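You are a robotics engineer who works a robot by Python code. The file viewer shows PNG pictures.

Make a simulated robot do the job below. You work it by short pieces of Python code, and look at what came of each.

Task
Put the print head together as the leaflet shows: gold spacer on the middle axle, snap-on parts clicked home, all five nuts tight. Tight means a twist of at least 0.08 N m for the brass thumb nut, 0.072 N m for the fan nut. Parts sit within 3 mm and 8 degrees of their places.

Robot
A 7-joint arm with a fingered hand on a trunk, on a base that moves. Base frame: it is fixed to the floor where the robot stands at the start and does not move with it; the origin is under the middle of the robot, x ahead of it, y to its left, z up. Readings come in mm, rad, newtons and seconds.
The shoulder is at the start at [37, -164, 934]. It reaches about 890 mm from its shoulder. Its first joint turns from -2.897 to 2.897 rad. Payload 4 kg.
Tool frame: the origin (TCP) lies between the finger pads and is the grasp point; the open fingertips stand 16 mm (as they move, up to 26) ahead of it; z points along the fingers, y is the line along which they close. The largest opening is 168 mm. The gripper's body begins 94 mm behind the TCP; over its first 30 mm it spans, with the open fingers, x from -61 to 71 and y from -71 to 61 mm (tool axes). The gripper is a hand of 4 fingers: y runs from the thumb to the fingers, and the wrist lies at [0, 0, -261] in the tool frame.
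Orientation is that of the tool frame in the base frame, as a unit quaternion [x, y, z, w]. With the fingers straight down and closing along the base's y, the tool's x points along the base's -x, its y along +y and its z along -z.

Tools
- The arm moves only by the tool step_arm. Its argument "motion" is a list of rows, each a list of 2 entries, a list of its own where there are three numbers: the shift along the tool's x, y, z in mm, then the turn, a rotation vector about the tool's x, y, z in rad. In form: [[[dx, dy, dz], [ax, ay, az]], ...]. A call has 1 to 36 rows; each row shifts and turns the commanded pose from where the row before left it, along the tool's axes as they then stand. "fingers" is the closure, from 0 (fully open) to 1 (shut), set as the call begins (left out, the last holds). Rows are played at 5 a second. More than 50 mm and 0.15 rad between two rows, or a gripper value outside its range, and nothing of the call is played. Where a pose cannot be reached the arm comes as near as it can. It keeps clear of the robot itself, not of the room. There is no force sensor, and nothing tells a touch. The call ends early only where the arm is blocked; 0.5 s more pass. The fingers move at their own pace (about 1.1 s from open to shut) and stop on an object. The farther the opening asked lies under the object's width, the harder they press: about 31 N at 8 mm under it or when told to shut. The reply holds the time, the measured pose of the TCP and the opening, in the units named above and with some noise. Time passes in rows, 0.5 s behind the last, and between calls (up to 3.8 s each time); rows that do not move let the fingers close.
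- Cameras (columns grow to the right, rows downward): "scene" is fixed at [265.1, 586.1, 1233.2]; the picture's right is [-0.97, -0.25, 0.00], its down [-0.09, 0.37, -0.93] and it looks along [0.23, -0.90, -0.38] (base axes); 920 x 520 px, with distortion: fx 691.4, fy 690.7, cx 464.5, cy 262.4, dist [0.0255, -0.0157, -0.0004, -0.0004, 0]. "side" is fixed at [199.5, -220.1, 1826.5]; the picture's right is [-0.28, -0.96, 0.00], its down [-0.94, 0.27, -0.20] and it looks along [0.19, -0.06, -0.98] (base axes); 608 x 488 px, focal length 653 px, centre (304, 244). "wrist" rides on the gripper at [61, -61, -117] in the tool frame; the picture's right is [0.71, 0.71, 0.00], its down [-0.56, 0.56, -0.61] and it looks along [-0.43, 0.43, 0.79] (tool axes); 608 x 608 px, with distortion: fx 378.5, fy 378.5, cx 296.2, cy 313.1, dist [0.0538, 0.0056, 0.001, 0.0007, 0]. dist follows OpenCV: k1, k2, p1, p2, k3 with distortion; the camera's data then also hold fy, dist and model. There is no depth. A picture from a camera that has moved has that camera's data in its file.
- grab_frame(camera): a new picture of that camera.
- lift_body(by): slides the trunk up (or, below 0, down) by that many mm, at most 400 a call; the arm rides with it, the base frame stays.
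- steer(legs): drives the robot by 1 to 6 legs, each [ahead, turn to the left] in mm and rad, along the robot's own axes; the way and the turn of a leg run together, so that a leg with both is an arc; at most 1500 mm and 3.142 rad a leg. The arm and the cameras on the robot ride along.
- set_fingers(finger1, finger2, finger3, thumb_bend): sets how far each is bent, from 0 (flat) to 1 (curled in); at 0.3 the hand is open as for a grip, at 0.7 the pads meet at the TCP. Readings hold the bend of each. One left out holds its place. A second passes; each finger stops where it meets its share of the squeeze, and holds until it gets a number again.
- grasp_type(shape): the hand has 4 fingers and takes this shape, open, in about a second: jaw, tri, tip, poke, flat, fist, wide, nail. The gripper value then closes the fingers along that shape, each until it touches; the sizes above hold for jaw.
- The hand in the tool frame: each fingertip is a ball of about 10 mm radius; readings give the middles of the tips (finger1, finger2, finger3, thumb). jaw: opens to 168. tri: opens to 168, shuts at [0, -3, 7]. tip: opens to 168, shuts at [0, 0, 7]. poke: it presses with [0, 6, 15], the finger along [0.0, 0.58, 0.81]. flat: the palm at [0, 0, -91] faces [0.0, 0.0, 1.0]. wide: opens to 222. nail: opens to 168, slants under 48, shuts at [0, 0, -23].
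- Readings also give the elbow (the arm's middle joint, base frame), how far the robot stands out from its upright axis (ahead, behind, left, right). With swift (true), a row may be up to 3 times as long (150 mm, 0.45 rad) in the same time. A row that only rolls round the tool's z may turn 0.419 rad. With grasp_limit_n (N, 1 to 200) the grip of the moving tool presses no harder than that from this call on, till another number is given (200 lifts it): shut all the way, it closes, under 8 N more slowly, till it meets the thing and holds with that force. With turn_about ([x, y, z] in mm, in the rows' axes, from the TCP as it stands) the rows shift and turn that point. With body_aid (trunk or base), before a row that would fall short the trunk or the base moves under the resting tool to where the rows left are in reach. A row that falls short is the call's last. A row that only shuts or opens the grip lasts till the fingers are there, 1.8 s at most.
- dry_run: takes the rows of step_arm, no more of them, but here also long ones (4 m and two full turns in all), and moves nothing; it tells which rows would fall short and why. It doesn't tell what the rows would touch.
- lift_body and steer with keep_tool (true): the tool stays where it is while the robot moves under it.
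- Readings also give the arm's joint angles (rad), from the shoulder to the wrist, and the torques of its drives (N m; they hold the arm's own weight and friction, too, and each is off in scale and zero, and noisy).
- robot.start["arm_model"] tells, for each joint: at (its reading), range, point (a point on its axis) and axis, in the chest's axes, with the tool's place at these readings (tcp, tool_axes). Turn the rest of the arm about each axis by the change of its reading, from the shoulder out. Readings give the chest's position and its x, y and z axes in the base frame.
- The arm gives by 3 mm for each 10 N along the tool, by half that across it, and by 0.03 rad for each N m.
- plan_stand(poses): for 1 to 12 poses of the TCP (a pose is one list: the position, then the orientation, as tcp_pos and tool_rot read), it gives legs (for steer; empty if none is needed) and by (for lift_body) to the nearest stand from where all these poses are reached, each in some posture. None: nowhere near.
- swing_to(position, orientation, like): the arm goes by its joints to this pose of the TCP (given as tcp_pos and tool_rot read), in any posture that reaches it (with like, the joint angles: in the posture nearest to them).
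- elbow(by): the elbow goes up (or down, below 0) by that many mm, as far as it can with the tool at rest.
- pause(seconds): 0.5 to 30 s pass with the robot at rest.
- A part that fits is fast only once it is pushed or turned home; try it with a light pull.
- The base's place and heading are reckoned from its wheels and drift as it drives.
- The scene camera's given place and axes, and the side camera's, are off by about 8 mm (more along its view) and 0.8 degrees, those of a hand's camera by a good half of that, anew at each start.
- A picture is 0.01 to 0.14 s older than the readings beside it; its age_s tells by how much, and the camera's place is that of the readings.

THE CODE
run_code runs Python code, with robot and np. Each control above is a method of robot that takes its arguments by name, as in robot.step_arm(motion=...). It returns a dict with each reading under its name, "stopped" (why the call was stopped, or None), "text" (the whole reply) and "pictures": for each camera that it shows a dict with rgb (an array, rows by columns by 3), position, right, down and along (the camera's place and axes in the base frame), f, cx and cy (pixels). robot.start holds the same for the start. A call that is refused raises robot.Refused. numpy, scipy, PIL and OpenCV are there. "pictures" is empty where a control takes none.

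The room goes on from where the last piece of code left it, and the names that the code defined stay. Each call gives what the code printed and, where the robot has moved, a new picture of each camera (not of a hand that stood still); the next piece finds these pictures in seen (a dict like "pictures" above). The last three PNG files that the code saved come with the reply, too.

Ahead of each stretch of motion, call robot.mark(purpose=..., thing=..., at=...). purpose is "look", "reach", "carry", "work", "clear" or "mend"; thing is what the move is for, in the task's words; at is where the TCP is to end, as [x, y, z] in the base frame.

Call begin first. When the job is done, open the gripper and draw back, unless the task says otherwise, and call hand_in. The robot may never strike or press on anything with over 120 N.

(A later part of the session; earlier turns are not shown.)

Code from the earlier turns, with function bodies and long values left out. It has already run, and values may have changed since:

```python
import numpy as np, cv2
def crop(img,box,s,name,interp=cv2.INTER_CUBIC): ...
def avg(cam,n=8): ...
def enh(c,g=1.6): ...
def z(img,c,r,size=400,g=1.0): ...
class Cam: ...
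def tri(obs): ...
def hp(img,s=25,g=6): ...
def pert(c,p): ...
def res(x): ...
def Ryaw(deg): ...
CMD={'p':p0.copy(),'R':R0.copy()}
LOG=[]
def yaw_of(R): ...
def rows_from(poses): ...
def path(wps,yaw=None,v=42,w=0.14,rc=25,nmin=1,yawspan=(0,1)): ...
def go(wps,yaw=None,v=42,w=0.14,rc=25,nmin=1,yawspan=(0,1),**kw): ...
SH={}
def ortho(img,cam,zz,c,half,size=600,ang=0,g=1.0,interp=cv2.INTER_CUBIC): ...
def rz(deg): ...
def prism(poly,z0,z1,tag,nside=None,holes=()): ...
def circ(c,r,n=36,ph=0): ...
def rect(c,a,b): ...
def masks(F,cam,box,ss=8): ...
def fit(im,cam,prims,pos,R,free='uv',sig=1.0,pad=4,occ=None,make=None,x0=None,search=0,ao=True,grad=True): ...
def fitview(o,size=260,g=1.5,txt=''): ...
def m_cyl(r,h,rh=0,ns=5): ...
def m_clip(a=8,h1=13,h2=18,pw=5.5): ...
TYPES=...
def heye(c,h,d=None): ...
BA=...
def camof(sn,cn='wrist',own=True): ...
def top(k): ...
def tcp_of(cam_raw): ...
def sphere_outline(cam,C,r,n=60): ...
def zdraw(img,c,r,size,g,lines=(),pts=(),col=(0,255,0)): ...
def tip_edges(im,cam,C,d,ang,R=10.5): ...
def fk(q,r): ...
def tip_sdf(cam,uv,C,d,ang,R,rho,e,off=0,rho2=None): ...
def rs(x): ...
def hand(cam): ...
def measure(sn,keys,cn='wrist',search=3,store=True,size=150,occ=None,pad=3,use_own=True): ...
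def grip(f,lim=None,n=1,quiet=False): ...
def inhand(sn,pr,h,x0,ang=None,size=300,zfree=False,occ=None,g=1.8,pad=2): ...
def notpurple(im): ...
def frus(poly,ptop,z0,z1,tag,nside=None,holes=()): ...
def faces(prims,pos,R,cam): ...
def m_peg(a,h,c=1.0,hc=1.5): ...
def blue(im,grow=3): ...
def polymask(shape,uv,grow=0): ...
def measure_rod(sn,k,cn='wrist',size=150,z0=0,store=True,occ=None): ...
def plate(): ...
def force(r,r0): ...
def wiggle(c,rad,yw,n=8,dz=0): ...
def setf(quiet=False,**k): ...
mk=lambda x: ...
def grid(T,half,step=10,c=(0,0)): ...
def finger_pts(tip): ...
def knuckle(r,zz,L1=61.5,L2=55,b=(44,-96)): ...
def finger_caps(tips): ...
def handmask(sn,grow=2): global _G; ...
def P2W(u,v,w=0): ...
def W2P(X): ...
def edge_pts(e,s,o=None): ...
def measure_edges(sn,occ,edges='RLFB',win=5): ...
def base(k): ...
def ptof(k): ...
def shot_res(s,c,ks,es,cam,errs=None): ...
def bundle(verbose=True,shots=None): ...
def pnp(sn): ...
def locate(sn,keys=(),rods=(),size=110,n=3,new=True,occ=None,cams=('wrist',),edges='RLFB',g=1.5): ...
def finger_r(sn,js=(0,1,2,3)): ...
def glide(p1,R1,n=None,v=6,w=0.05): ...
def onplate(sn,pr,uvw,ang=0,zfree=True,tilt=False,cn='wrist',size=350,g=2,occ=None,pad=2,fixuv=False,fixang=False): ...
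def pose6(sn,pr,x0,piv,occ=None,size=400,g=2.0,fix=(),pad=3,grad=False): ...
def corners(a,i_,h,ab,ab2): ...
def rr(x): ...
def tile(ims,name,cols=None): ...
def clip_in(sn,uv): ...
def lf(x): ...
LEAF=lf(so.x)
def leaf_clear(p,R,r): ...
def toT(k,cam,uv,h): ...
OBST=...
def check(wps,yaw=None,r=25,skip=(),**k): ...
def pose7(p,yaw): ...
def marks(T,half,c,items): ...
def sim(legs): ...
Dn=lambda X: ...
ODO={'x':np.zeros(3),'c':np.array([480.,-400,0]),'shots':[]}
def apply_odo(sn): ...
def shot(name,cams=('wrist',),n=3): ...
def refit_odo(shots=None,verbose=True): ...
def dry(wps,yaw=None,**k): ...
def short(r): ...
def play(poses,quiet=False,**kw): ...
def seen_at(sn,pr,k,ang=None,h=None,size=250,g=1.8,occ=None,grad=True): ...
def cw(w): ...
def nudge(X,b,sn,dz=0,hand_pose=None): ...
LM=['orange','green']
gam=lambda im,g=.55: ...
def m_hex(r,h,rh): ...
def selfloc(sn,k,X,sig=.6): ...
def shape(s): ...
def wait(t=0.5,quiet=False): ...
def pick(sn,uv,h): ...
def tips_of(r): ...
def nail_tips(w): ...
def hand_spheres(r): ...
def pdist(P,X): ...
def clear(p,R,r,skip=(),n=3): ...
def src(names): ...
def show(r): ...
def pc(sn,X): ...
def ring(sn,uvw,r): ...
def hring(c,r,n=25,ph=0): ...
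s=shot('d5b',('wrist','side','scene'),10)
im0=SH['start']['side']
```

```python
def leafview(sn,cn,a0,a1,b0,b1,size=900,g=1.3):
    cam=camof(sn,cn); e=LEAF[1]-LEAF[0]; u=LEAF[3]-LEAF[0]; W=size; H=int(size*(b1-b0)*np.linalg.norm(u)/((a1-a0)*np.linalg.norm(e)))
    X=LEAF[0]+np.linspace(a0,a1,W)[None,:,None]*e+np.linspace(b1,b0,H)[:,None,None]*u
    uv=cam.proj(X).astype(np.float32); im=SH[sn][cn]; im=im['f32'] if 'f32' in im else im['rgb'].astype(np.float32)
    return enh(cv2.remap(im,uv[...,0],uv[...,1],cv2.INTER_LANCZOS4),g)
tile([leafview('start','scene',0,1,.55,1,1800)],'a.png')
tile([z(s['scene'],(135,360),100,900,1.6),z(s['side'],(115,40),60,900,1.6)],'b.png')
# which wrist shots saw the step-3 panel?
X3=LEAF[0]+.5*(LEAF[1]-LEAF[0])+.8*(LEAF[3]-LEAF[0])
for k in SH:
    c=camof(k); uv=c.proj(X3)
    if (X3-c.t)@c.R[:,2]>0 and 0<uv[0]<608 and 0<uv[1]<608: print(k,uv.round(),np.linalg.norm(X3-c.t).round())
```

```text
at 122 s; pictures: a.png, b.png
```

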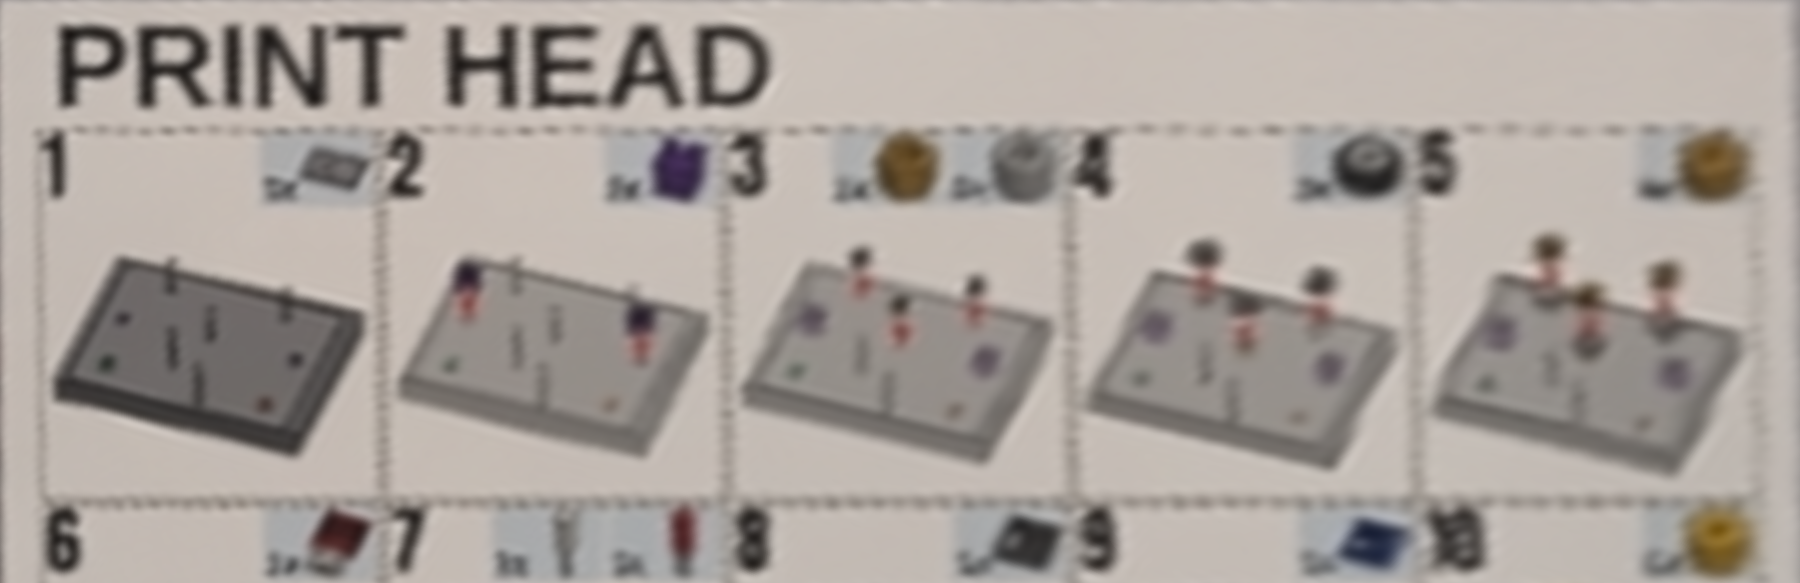

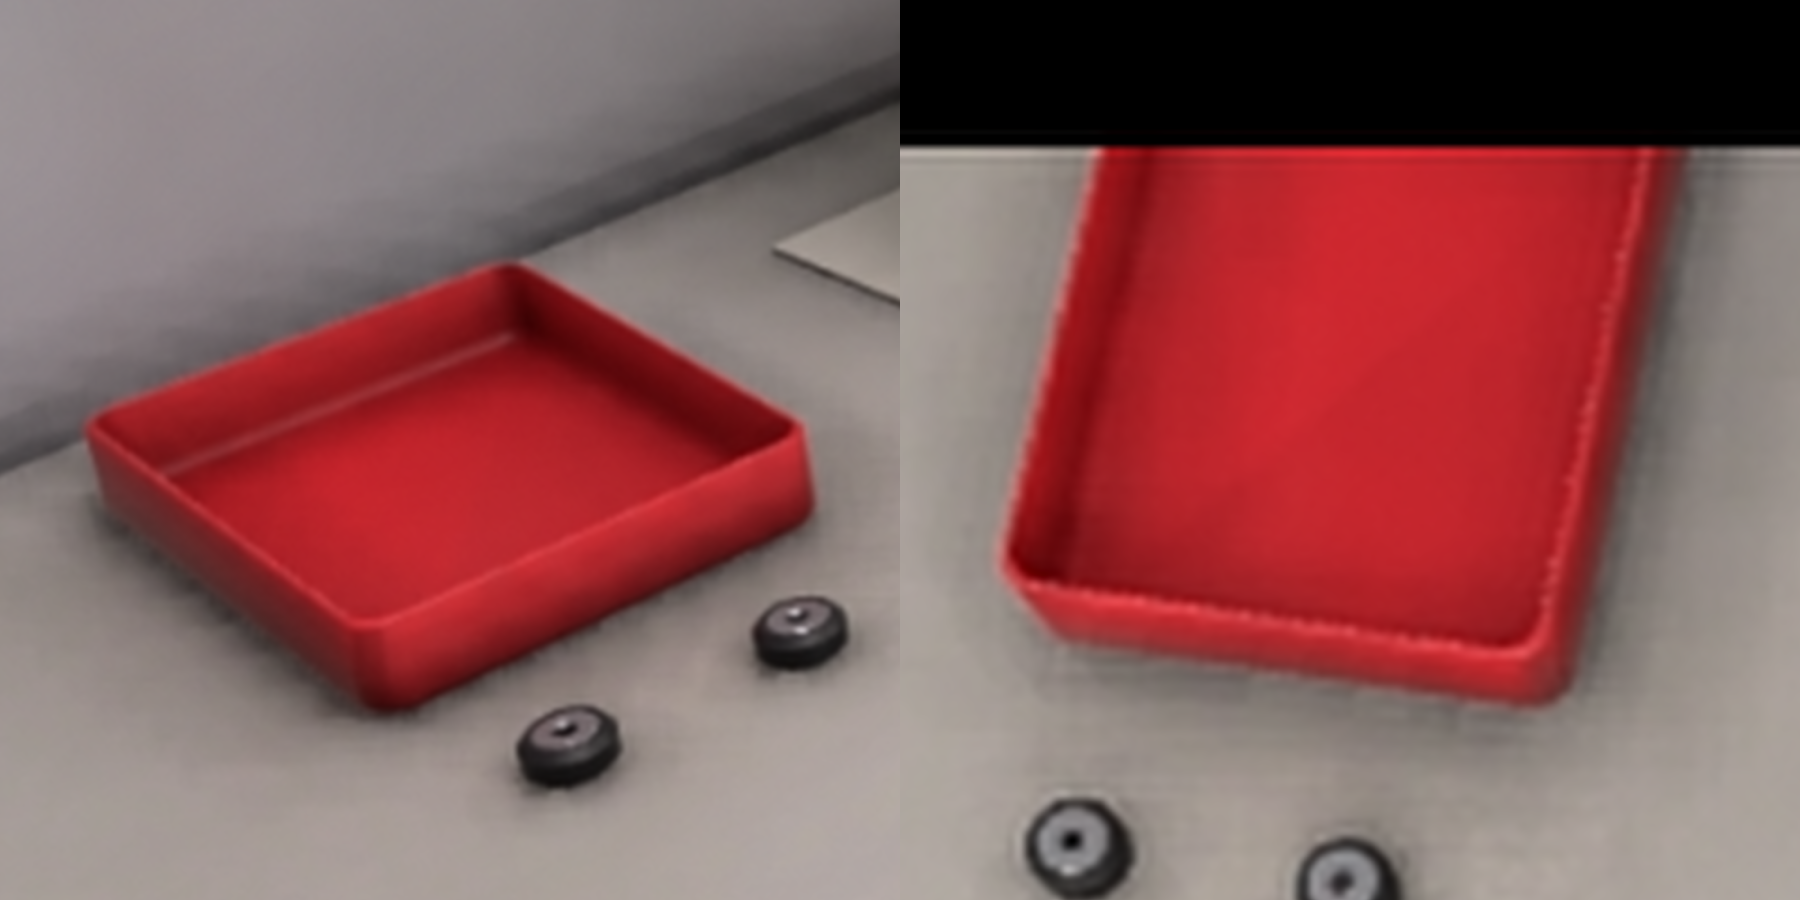

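```python
G=base('gsp'); print(G,W2P(G))
for yw in range(-150,-50,10):
    R=Ryaw(yw); print(yw,clear(G-R@np.array([0,0,-9.3]),R,nail_tips(24),skip=('gsp',)))
held=np.array([[111.5,0,-1.4],[0,12,-24.4],[-112,0,-3],[0,-12,-24]])
for ax,uv in (('axL',(-45,40)),('axR',(45,40))):
    print(ax)
    for yw in range(-160,30,10):
        R=Ryaw(yw); P=P2W(*uv,20)-R@np.array([0,0,-8]); print(' ',yw,clear(P,R,held,skip=(ax,),n=2),clear(P,R,nail_tips(45),skip=(ax,),n=2),clear(P,R,nail_tips(12),skip=(ax,),n=1))
```

```text
[ 317.65 -347.98  748.47] [  45.12 -170.59  -24.53]
-150 [(-6.4, 'jig'), (-5.3, 'plate'), (16.9, 'green')]
-140 [(10.4, 'jig'), (11.5, 'plate'), (28.8, 'green')]
-130 [(14.8, 'plate'), (14.9, 'jig'), (30.1, 'orange')]
-120 [(10.8, 'plate'), (11.1, 'jig'), (24.3, 'orange')]
-110 [(8.9, 'plate'), (9.3, 'jig'), (24.1, 'orange')]
-100 [(9.1, 'plate'), (9.4, 'jig'), (18.7, 'st2')]
-90 [(11.3, 'plate'), (11.5, 'jig'), (14.6, 'st2')]
-80 [(15.6, 'jig'), (15.6, 'plate'), (17.9, 'st2')]
-70 [(21.7, 'jig'), (21.9, 'plate'), (26.7, 'st2')]
-60 [(19.4, 'jig'), (27.9, 'plate'), (38.2, 'st2')]
axL
  -160 [(5.4, 'st2'), (5.6, 'plate')] [(0.8, 'st2'), (10.2, 'purpL')] [(0.8, 'st2')]
  -150 [(5.6, 'plate'), (8.6, 'jig')] [(7.8, 'purpL'), (14.3, 'orange')] [(11.8, 'purpL')]
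  -140 [(5.5, 'purpR'), (5.6, 'plate')] [(6.8, 'purpL'), (8.9, 'purpR')] [(8.9, 'purpR')]
  -130 [(-11.4, 'purpR'), (5.6, 'plate')] [(-1.3, 'purpR'), (6.7, 'purpL')] [(-1.3, 'purpR')]
  -120 [(-7.5, 'purpR'), (5.6, 'plate')] [(-0.7, 'purpR'), (7.4, 'purpL')] [(-0.7, 'purpR')]
  -110 [(1.2, 'axR'), (5.6, 'plate')] [(9.5, 'purpL'), (12.8, 'axR')] [(12.8, 'axR')]
  -100 [(2.5, 'axR'), (5.6, 'plate')] [(11.2, 'st1'), (12.9, 'purpL')] [(10.5, 'st1')]
  -90 [(5.4, 'st1'), (9.3, 'plate')] [(3.2, 'st1'), (17.3, 'purpL')] [(3.2, 'st1')]
  -80 [(5.9, 'st1'), (14.5, 'axM')] [(3.6, 'st1'), (11.8, 'axM')] [(3.6, 'st1')]
  -70 [(8.4, 'axM'), (12.9, 'st1')] [(5.5, 'axM'), (12.4, 'st1')] [(8.5, 'axM')]
  -60 [(5.3, 'axM'), (15.9, 'leaflet')] [(2.1, 'axM'), (13.1, 'leaflet')] [(5.5, 'axM')]
  -50 [(6.2, 'leaflet'), (6.3, 'axM')] [(2.4, 'leaflet'), (3.2, 'axM')] [(2.4, 'leaflet')]
  -40 [(-0.9, 'leaflet'), (5.2, 'plate')] [(-5.5, 'leaflet'), (8.2, 'axM')] [(-5.5, 'leaflet')]
  -30 [(-5.2, 'leaflet'), (3.6, 'green')] [(-10.3, 'leaflet'), (15.3, 'axM')] [(-10.3, 'leaflet')]
  -20 [(-6.6, 'leaflet'), (4.0, 'plate')] [(-11.8, 'leaflet'), (16.5, 'axR')] [(-11.8, 'leaflet')]
  -10 [(-4.9, 'leaflet'), (4.0, 'plate')] [(-9.9, 'leaflet'), (16.6, 'plate')] [(-9.9, 'leaflet')]
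  0 [(-2.7, 'st1'), (-0.3, 'leaflet')] [(-4.9, 'leaflet'), (10.2, 'st1')] [(-4.9, 'leaflet')]
  10 [(-1.6, 'st1'), (1.2, 'st2')] [(-7.5, 'st2'), (3.3, 'leaflet')] [(-7.5, 'st2')]
  20 [(4.0, 'plate'), (5.8, 'st2')] [(0.8, 'st2'), (10.2, 'purpL')] [(0.8, 'st2')]
axR
  -160 [(5.9, 'axM'), (10.2, 'leaflet')] [(2.8, 'axM'), (7.8, 'leaflet')] [(6.0, 'axM')]
  -150 [(5.5, 'axM'), (20.9, 'st1')] [(2.3, 'axM'), (10.9, 'st1')] [(5.7, 'axM')]
  -140 [(9.1, 'axM'), (20.1, 'st1')] [(6.3, 'axM'), (9.4, 'st1')] [(9.2, 'axM')]
  -130 [(15.6, 'axM'), (18.8, 'jig')] [(12.9, 'axM'), (16.6, 'st1')] [(15.6, 'axM')]
  -120 [(6.5, 'plate'), (7.9, 'jig')] [(16.6, 'purpR'), (18.3, 'plate')] [(18.3, 'plate')]
  -110 [(-1.2, 'axL'), (4.0, 'plate')] [(12.3, 'purpR'), (12.8, 'axL')] [(12.8, 'axL')]
  -100 [(0.1, 'axL'), (4.0, 'plate')] [(9.1, 'purpR'), (12.0, 'purpL')] [(12.0, 'purpL')]
  -90 [(-9.5, 'purpL'), (4.0, 'plate')] [(-1.3, 'purpL'), (7.2, 'purpR')] [(-1.3, 'purpL')]
  -80 [(-9.9, 'purpL'), (4.0, 'plate')] [(-1.3, 'purpL'), (6.7, 'purpR')] [(-1.3, 'purpL')]
  -70 [(4.0, 'plate'), (7.0, 'jig')] [(6.8, 'purpR'), (11.6, 'purpL')] [(11.0, 'purpR')]
  -60 [(-2.0, 'st1'), (4.0, 'plate')] [(2.1, 'st1'), (6.6, 'leaflet')] [(2.1, 'st1')]
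  -50 [(-7.5, 'st1'), (-0.3, 'leaflet')] [(-4.2, 'leaflet'), (-1.7, 'st1')] [(-4.2, 'leaflet')]
  -40 [(-7.4, 'leaflet'), (4.0, 'plate')] [(-12.0, 'leaflet'), (4.9, 'st2')] [(-12.0, 'leaflet')]
  -30 [(-12.0, 'st2'), (-11.7, 'leaflet')] [(-12.0, 'st2'), (-10.0, 'leaflet')] [(-12.0, 'st2')]
  -20 [(-10.9, 'leaflet'), (4.0, 'plate')] [(-11.4, 'leaflet'), (6.3, 'st2')] [(-11.4, 'leaflet')]
  -10 [(-11.4, 'leaflet'), (2.5, 'orange')] [(-9.7, 'leaflet'), (16.6, 'plate')] [(-9.7, 'leaflet')]
  0 [(-6.9, 'leaflet'), (2.7, 'orange')] [(-11.4, 'leaflet'), (14.2, 'axM')] [(-11.4, 'leaflet')]
  10 [(0.5, 'leaflet'), (6.3, 'plate')] [(-3.2, 'leaflet'), (7.3, 'axM')] [(-3.2, 'leaflet')]
  20 [(6.0, 'axM'), (10.5, 'leaflet')] [(2.8, 'axM'), (7.8, 'leaflet')] [(6.0, 'axM')]
at 122 s; pictures: none, as the robot has not moved
```

```python
OFF=np.array([0.3,1.0,-2.8])
tgt=np.array([G[0],G[1],BA['zt']+12])+[0,0,0]-OFF-Ryaw(-130)@np.array([0.5,0,0])
wps=[[490,-353,850],[tgt[0]+10,tgt[1],850],tgt]
print(check(wps,-130,nail_tips(45),skip=('gsp',),yawspan=(.12,.8)),dry(wps,-130,yawspan=(.12,.8)))
```

```text
[(17.7, 'axL'), (19.0, 'purpR'), (20.6, 'axM'), (27.0, 'plate')] every row is in reach
at 122 s; pictures: scene, wrist, side
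```

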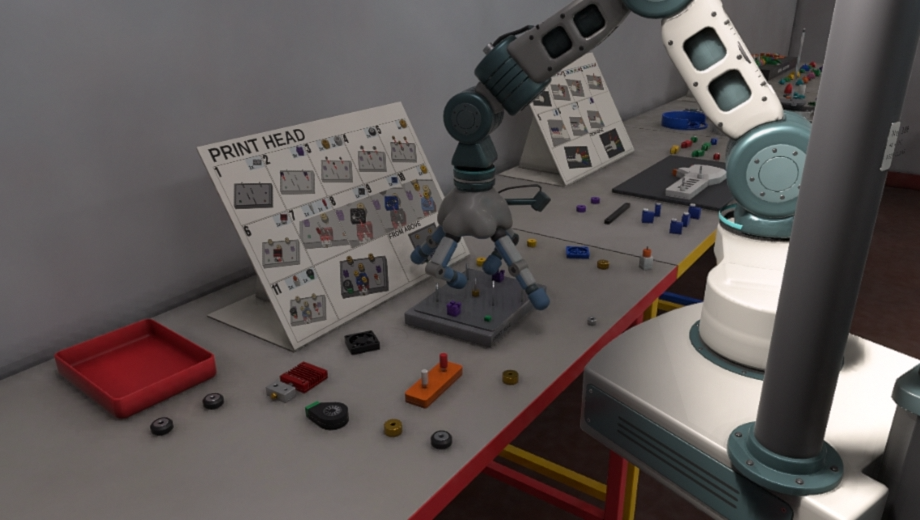

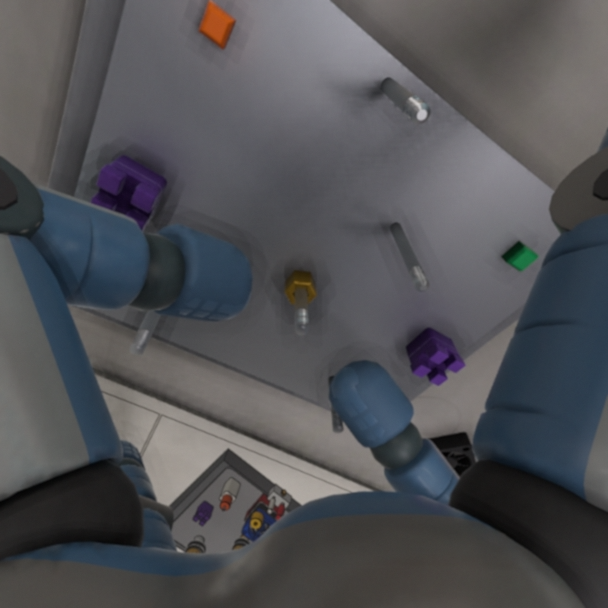

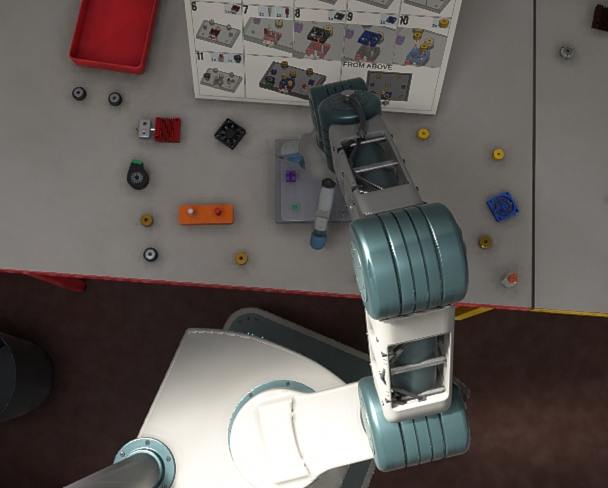

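```python
robot.mark(purpose='reach',thing='grey spacer',at=[float(G[0]),float(G[1]),float(BA['zt']-9)])
r=go(wps,-130,yawspan=(.12,.8),fingers=cw(25))
s=shot('d6')
X,_,v=seen_at('d6',TYPES['gsp'][0],'gsp')
tile([enh(s['wrist']['rgb'],1.4),v,z(s['wrist'],camof('d6').proj(G+[0,0,4]),30,600,1.6)],'a.png')
```

```text
t 126.6 stopped None tcp [ 316.4 -349.4  761.7] d [-0.6 -0.  -1.6] w 25.0 bend [0.05, 0.72, 0.04, 0.48] 
   tips [[124.1, 0.2, -12.1], [0.0, 21.5, -23.6], [-123.7, 0.1, -12.8], [0.1, -21.6, -23.1]] tq [1.07, -0.03, -8.95, -3.48, 0.01, -0.04, -0.05]
d6 gsp at [ 317.56 -347.95  748.47] moved [-0.09  0.03] yaw None in hand [ 0.5  -0.5  12.42] rms 9.0
at 127 s; pictures: scene, wrist, side, a.png
```

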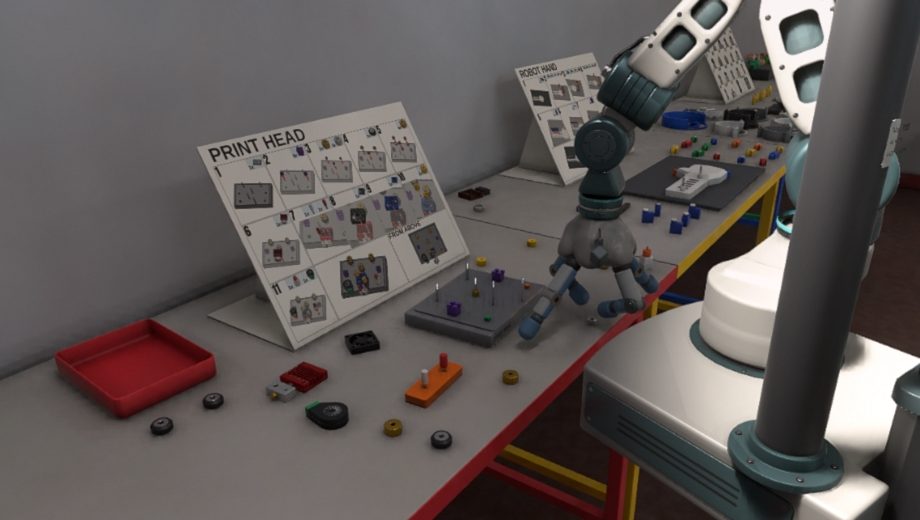

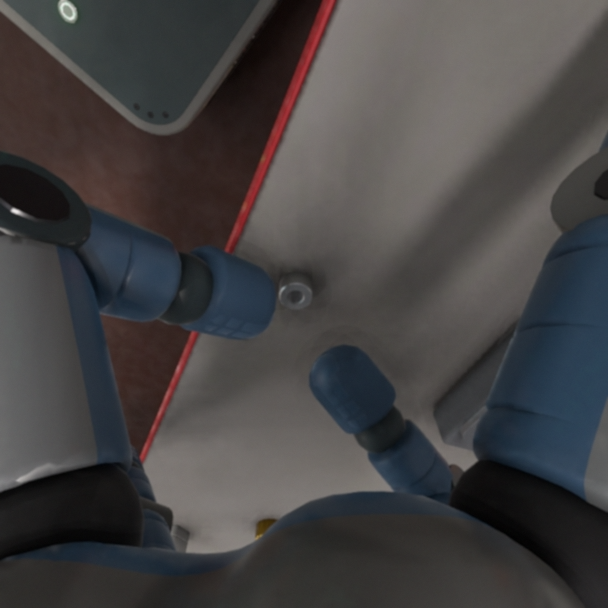

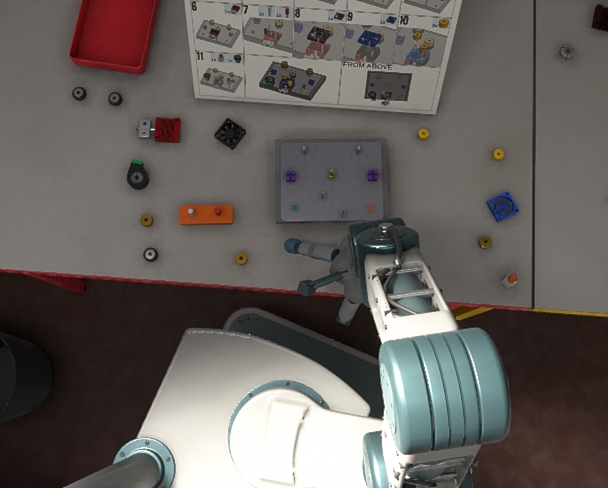

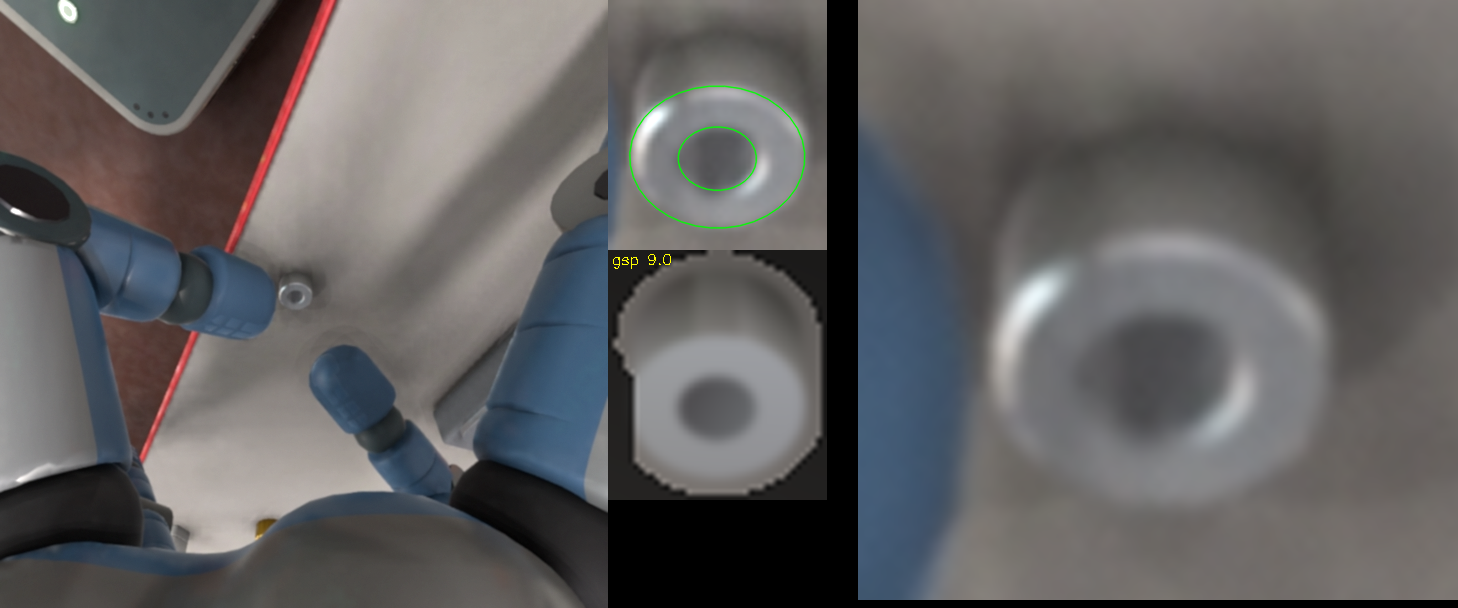

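```python
for L in LOG[-16:-6]:
    r=L['r']; print(r['time_s'],L['cmd'][0].round(1),r['tcp_pos'],r['grip_width'],r['fingertips'],r['joint torques'])
for k in ('c8','c9','c10','c11','c12'):
    print(k,SH[k]['log']['r']['time_s'],hand(camof(k))[0],SH[k]['log']['cmd'][0])
for uv in ((338,0),(290,110),(232,250),(190,345),(143,460)):
    c=camof('d6'); d=c.ray(np.array(uv)); t=(BA['zt']-c.t[2])/d[2]; print(W2P(c.t+t*d))
```

```text
102.5 [ 564.1 -133.2  827.6] [565.2, -134.7, 826.1] 55.7 [[123.8, -0.3, -13.5], [-0.3, 38.9, -7.4], [-124.6, 0.1, -11.4], [0.2, -32.5, -19.8]] [0.71, 0.06, -13.99, -5.77, -0.03, 0.0, -0.02]
104.0 [ 564.1 -133.2  827.6] [565.3, -134.6, 826.2] 20.4 [[123.8, -0.3, -13.5], [-0.2, 18.8, -24.5], [-124.2, 0.5, -12.8], [-0.1, -20.7, -24.4]] [0.63, 0.06, -13.73, -5.7, 0.02, -0.04, -0.01]
106.3 [ 564.  -133.9  801.9] [565.0, -135.0, 799.6] 20.4 [[123.8, -0.3, -13.5], [-0.2, 18.8, -24.5], [-124.2, 0.5, -12.8], [-0.1, -20.7, -24.4]] [0.97, -0.35, -14.52, -5.37, 0.14, -0.02, 0.03]
107.6 [ 564.  -133.9  751.9] [564.9, -135.1, 750.3] 20.4 [[123.8, -0.3, -13.5], [-0.2, 18.8, -24.5], [-124.2, 0.5, -12.8], [-0.1, -20.7, -24.4]] [1.01, -0.23, -15.11, -4.86, 0.11, -0.08, -0.01]
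108.6 [ 564.  -133.2  743.4] [565.1, -135.3, 744.2] 20.4 [[126.7, 0.4, -16.1], [-0.2, 18.8, -24.5], [-124.8, 0.4, -13.8], [-0.1, -20.7, -24.4]] [0.96, -0.38, -12.93, -3.6, 0.11, -0.12, 0.03]
109.8 [ 564.  -133.2  734.4] [565.2, -135.5, 739.8] 20.4 [[127.8, -0.4, -17.4], [-0.2, 18.8, -24.5], [-128.3, 0.4, -16.0], [-0.1, -20.7, -24.4]] [0.3, 0.39, -6.61, -1.79, 0.03, -0.57, 0.01]
111.1 [ 564.  -133.2  734.4] [565.7, -135.5, 739.3] 8.0 [[128.5, 0.4, -18.3], [0.0, 11.3, -24.9], [-127.8, -0.2, -17.3], [-0.2, -13.2, -23.8]] [0.41, -1.06, -8.03, -1.26, -0.23, -0.35, 0.0]
112.4 [ 564.  -133.2  760.4] [564.2, -133.8, 757.6] 5.6 [[112.0, 0.3, -2.4], [0.4, 12.4, -23.5], [-109.7, 0.4, -2.8], [0.5, -11.6, -23.2]] [0.31, 0.27, -14.73, -5.1, -0.02, 0.07, -0.01]
113.8 [ 564.  -133.2  814.4] [564.6, -135.4, 813.1] 4.9 [[103.0, 0.6, 1.7], [-0.7, 10.9, -24.4], [-101.7, -0.3, 2.4], [0.2, -10.9, -23.4]] [0.58, -0.19, -14.07, -5.59, 0.08, 0.04, 0.01]
114.8 [ 564.  -133.2  814.4] [564.5, -135.4, 812.6] 98.7 [[111.5, 0.1, -1.4], [-0.7, 10.9, -24.4], [-110.5, 0.3, -2.5], [0.4, -12.2, -24.0]] [0.55, 0.07, -14.22, -5.57, 0.03, -0.03, -0.01]
c8 108.6 [ 565.48 -133.4   742.36] [ 564.   -133.22  743.37]
c9 109.8 [ 566.09 -133.39  739.2 ] [ 564.   -133.22  734.37]
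c10 111.1 [ 566.49 -132.08  738.42] [ 564.   -133.22  734.37]
c11 112.4 [ 564.28 -132.54  757.41] [ 564.   -133.22  760.37]
c12 113.8 [ 564.06 -133.19  810.36] [ 564.   -133.22  814.37]
[ -39.57 -190.58  -24.53]
[ -12.5  -193.7   -24.53]
[  39.41 -198.18  -24.53]
[  94.12 -203.65  -24.53]
[ 198.63 -211.52  -24.53]
at 127 s; pictures: none, as the robot has not moved
```

```python
r0=LOG[-1]['r']; p,R=hand(camof('d6')); off=p-CMD['p']; print(off)
R1=Ryaw(-112); tgt=np.array([X[0],X[1],0])-R1@np.array([0.3,-0.3,0])-off; tgt[2]=735.5
print(clear(np.r_[tgt[:2]+off[:2],739],R1,nail_tips(25),skip=('gsp',)))
r=go([tgt],-112,v=6,yawspan=(0,.45)); print(force(r,r0))
s=shot('d7')
X2,_,v=seen_at('d7',TYPES['gsp'][0],'gsp')
tile([enh(s['wrist']['rgb'],1.4),v,z(s['wrist'],(300,325),50,600,1.8)],'a.png')
```

```text
[ 0.61  0.69 -2.38]
[(8.6, 'plate'), (9.0, 'jig'), (23.0, 'orange')]
t 128.4 stopped None tcp [ 317.4 -350.3  739.2] d [ 0.3 -1.3  3.7] w 25.0 bend [0.0, 0.72, 0.0, 0.48] 
   tips [[128.1, -0.2, -16.7], [0.0, 21.5, -23.6], [-128.0, 0.3, -17.5], [0.1, -21.6, -23.1]] tq [1.02, 0.32, -4.78, -1.1, -0.15, -0.17, -0.08]
[-0.11  0.22 15.43]
d7 gsp at [ 317.9  -348.48  748.47] moved [ 0.25 -0.5 ] yaw None in hand [-1.44  0.2  -8.65] rms 8.6
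at 128 s; pictures: scene, wrist, side, a.png
```

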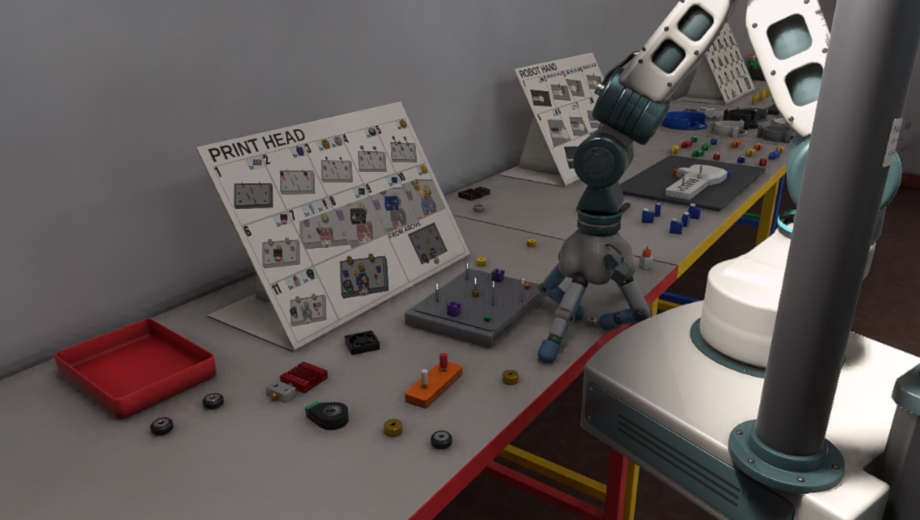

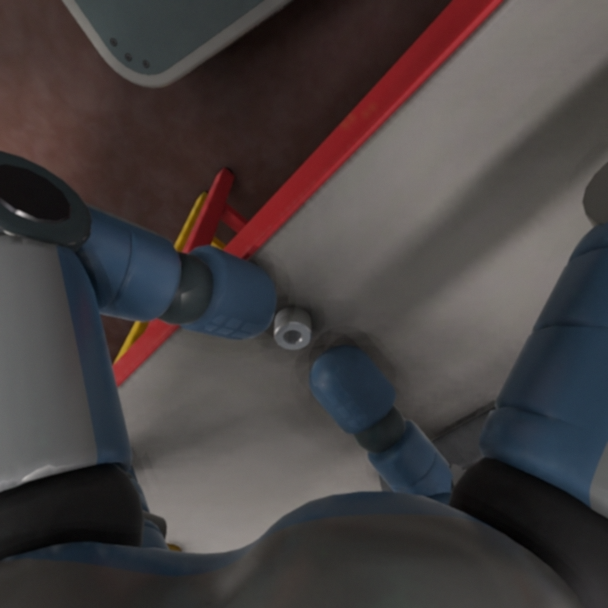

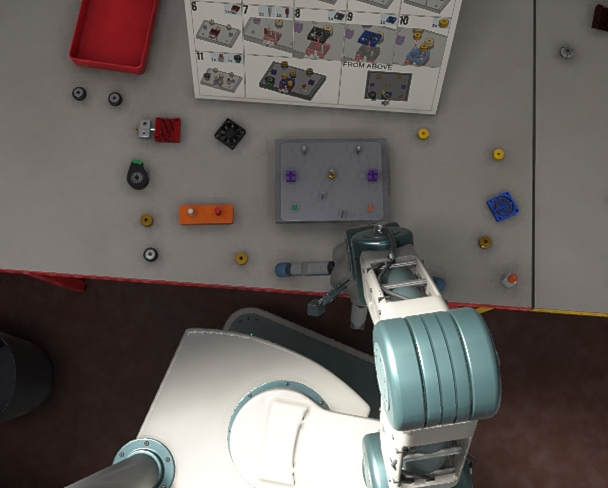

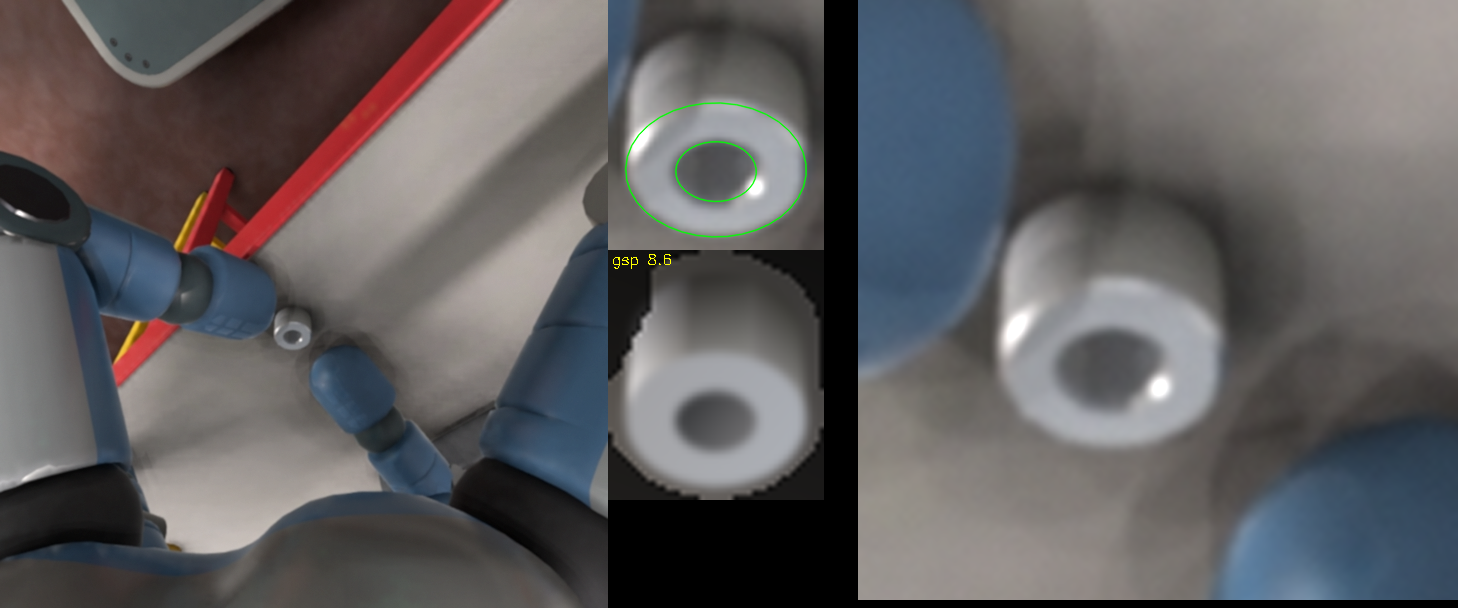

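```python
r=play(glide(CMD['p']+CMD['R']@np.array([-1.9,0.3,1.3]),CMD['R'],n=2)); print(force(r,r0))
s=shot('d8')
X2,_,v=seen_at('d8',TYPES['gsp'][0],'gsp')
```

```text
t 129.3 stopped None tcp [ 318.6 -350.3  740.4] d [1.9 0.6 6.2] w 25.0 bend [0.0, 0.72, 0.0, 0.48] 
   tips [[129.1, 0.8, -18.0], [0.0, 21.5, -23.6], [-128.1, 0.7, -15.3], [0.1, -21.6, -23.1]] tq [0.84, 0.77, -4.15, -0.43, 1.05, -0.22, 0.0]
[ 0.07  2.32 18.4 ]
d8 gsp at [ 317.4  -349.36  748.47] moved [-0.25 -1.38] yaw None in hand [-0.43 -0.5  -9.93] rms 9.2
at 129 s; pictures: scene, wrist, side
```

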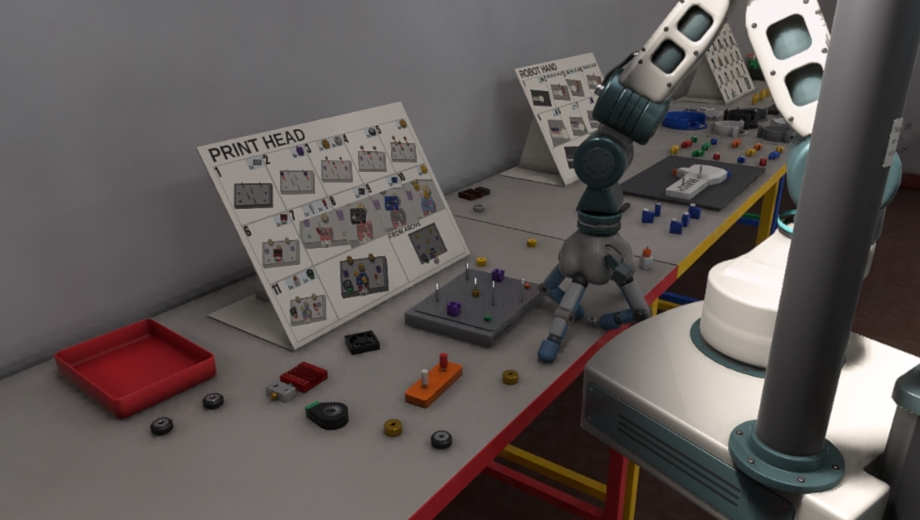

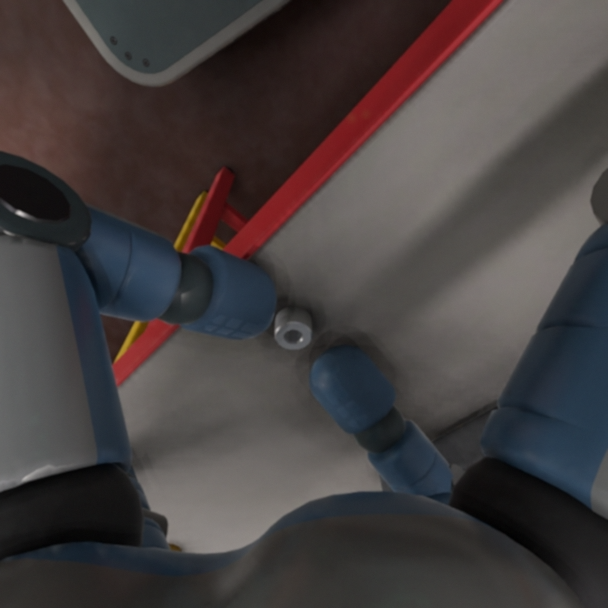

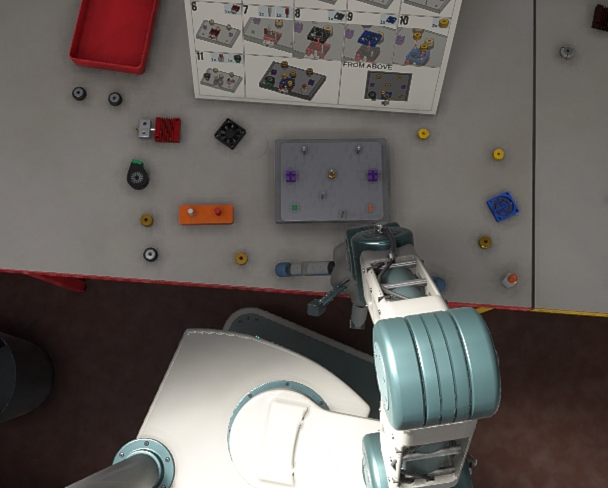

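```python
r=grip(1.0,5)
s=shot('d9')
robot.mark(purpose='carry',thing='grey spacer',at=[float(v) for v in P2W(45,40,30)])
r=play([(CMD['p']+[0,0,h],CMD['R']) for h in (4,10,18,26)])
s=shot('d10')
tile([z(SH[k]['wrist'],(300,325),45,600,2.0) for k in ('d8','d9','d10')],'a.png')
```

```text
t 130.6 stopped None tcp [ 317.2 -351.2  740. ] d [ 0.5 -0.3  5.8] w 7.9 bend [0.0, 0.76, 0.0, 0.56] 
   tips [[129.1, 0.8, -18.0], [0.7, 12.7, -24.0], [-128.1, 0.7, -15.3], [-0.5, -12.4, -22.9]] tq [0.84, 0.78, -4.26, -0.6, 0.58, -0.21, -0.04]
t 131.9 stopped None tcp [ 316.9 -352.   759.5] d [ 0.2 -1.1 -0.7] w 6.4 bend [0.15, 0.77, 0.17, 0.56] 
   tips [[112.0, -0.1, -2.5], [0.2, 11.8, -25.4], [-110.2, 0.0, -2.0], [0.1, -11.5, -24.6]] tq [0.99, -0.37, -9.09, -3.51, -0.04, 0.01, 0.02]
at 132 s; pictures: scene, wrist, side, a.png
```

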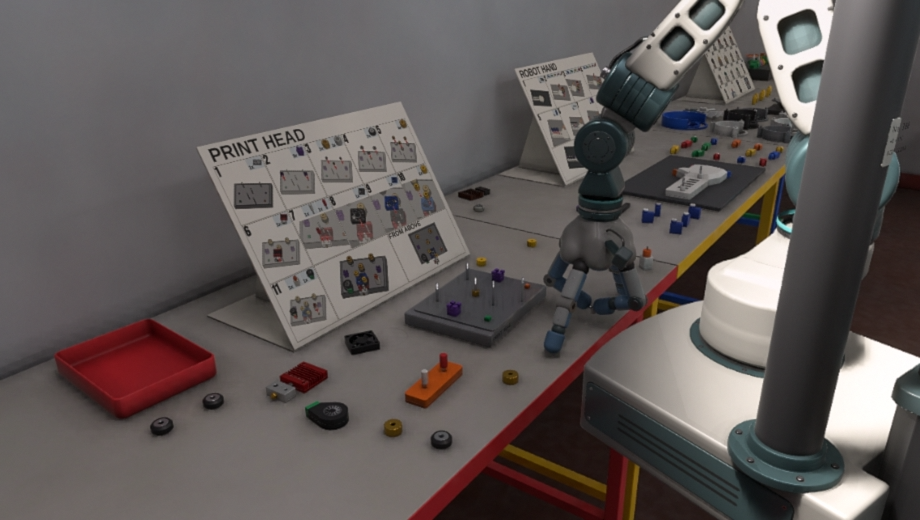

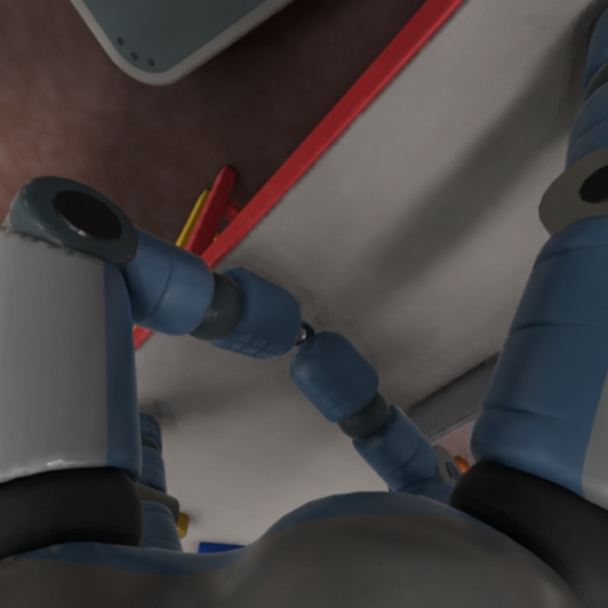

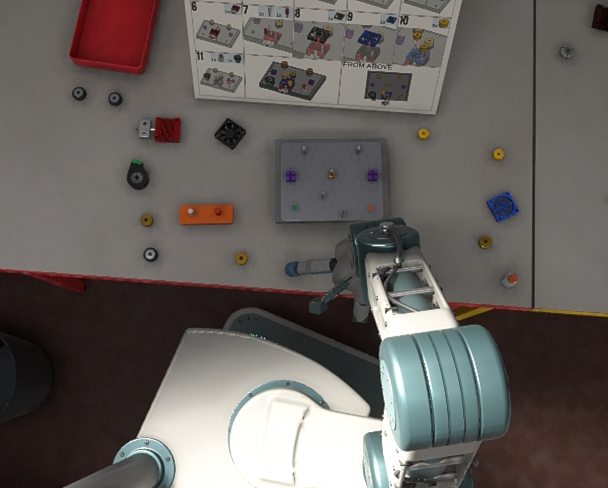

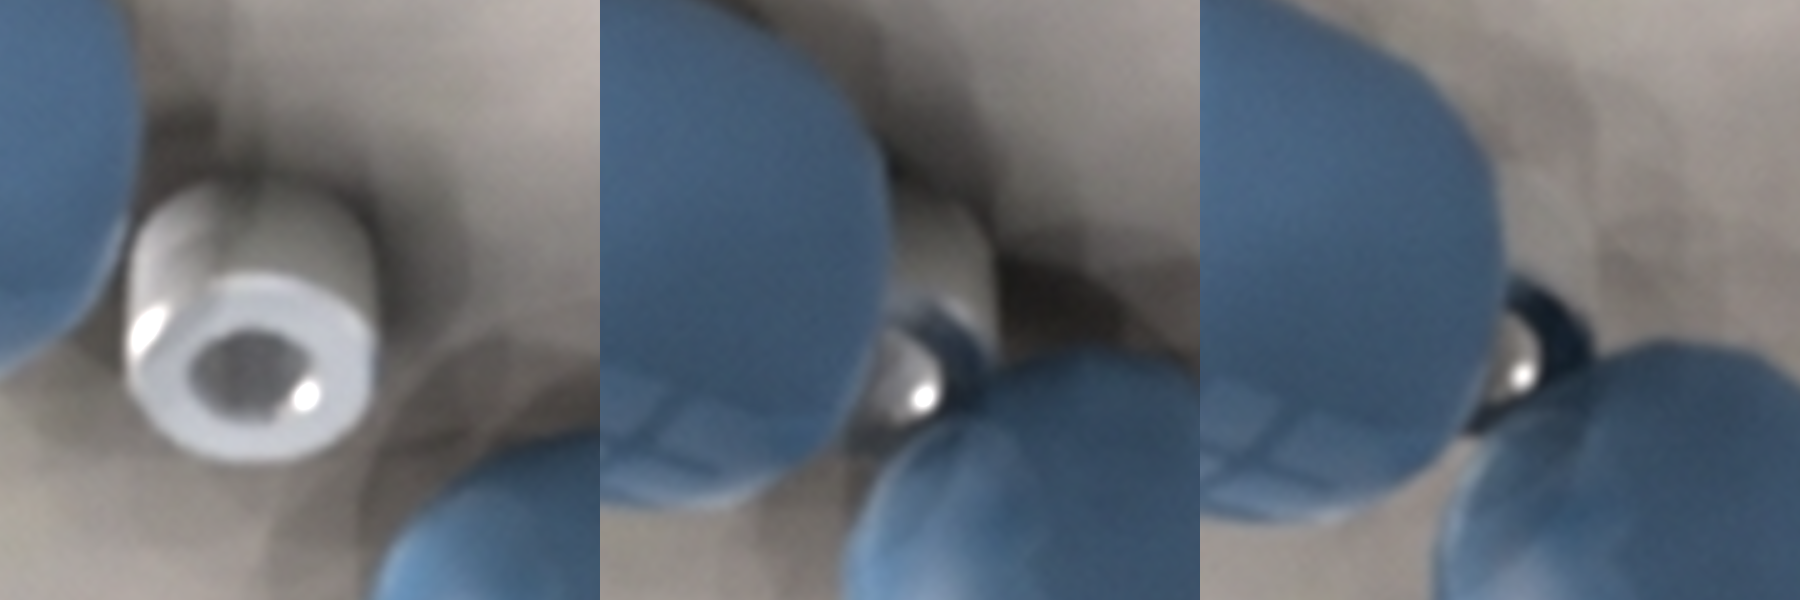

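```python
r=setf(finger1=0,finger3=0)
cur=np.array(r['fingertips']); b=np.array([0,0,-8.0])
R=Ryaw(-128); tgt=P2W(45,40,37)-R@b-OFF
wps=[[CMD['p'][0]+8,CMD['p'][1],845],[tgt[0],tgt[1],845],tgt]
c=check(wps,-128,cur,skip=('gsp','axR')); print(c, clear(P2W(45,40,21)-R@b,R,cur,skip=('gsp','axR')))
assert c[0][0]>8
r=go(wps,-128,v=35,yawspan=(.2,.8))
OBST.pop('gsp',None)
p,R,V=locate('d11',LM,['st1','st2',('axM',9),'axL','axR'])
print(W2P(p+R@b))
tile(V,'b.png',cols=8)
tile([enh(SH['d11']['wrist']['rgb'],1.6),z(SH['d11']['wrist'],(300,320),45,608,2.2)],'a.png')
```

```text
t 132.8 stopped None tcp [ 316.6 -351.8  759.4] d [-0.1 -0.9 -0.8] w 103.3 bend [0.12, 0.77, 0.16, 0.56] 
   tips [[117.2, 0.0, -6.3], [0.2, 11.8, -25.4], [-111.2, -0.7, -2.1], [0.1, -11.5, -24.6]] tq [0.51, -0.09, -8.72, -3.66, 0.01, -0.06, -0.01]
[(25.6, 'plate'), (26.9, 'jig'), (28.5, 'axM'), (32.0, 'st1')] [(17.7, 'axM'), (21.7, 'jig'), (22.2, 'plate')]
t 135.4 stopped None tcp [ 522.3 -406.7  804.7] d [ 2.2 -0.8 -0.1] w 104.1 bend [0.11, 0.77, 0.16, 0.56] 
   tips [[117.6, -0.6, -7.4], [0.2, 11.8, -25.4], [-111.2, -0.7, -2.1], [0.1, -11.5, -24.6]] tq [0.89, -0.53, -13.89, -5.24, -0.03, -0.13, 0.0]
d11 hand [ 521.7  -403.7   801.95] +- [0.13 0.07 0.41] off [ 1.6   2.24 -2.85] yaw -128.20 rot err [ 1.16  2.99 -3.56] d [-0.31  1.46 -1.22]
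    {'axL@0': [1.0, 0.2], 'axR@0': [0.4, 0.8], 'B': [0.4, 0.2]}
[43.46 40.94 36.95]
at 135 s; pictures: scene, wrist, side, b.png, a.png
```

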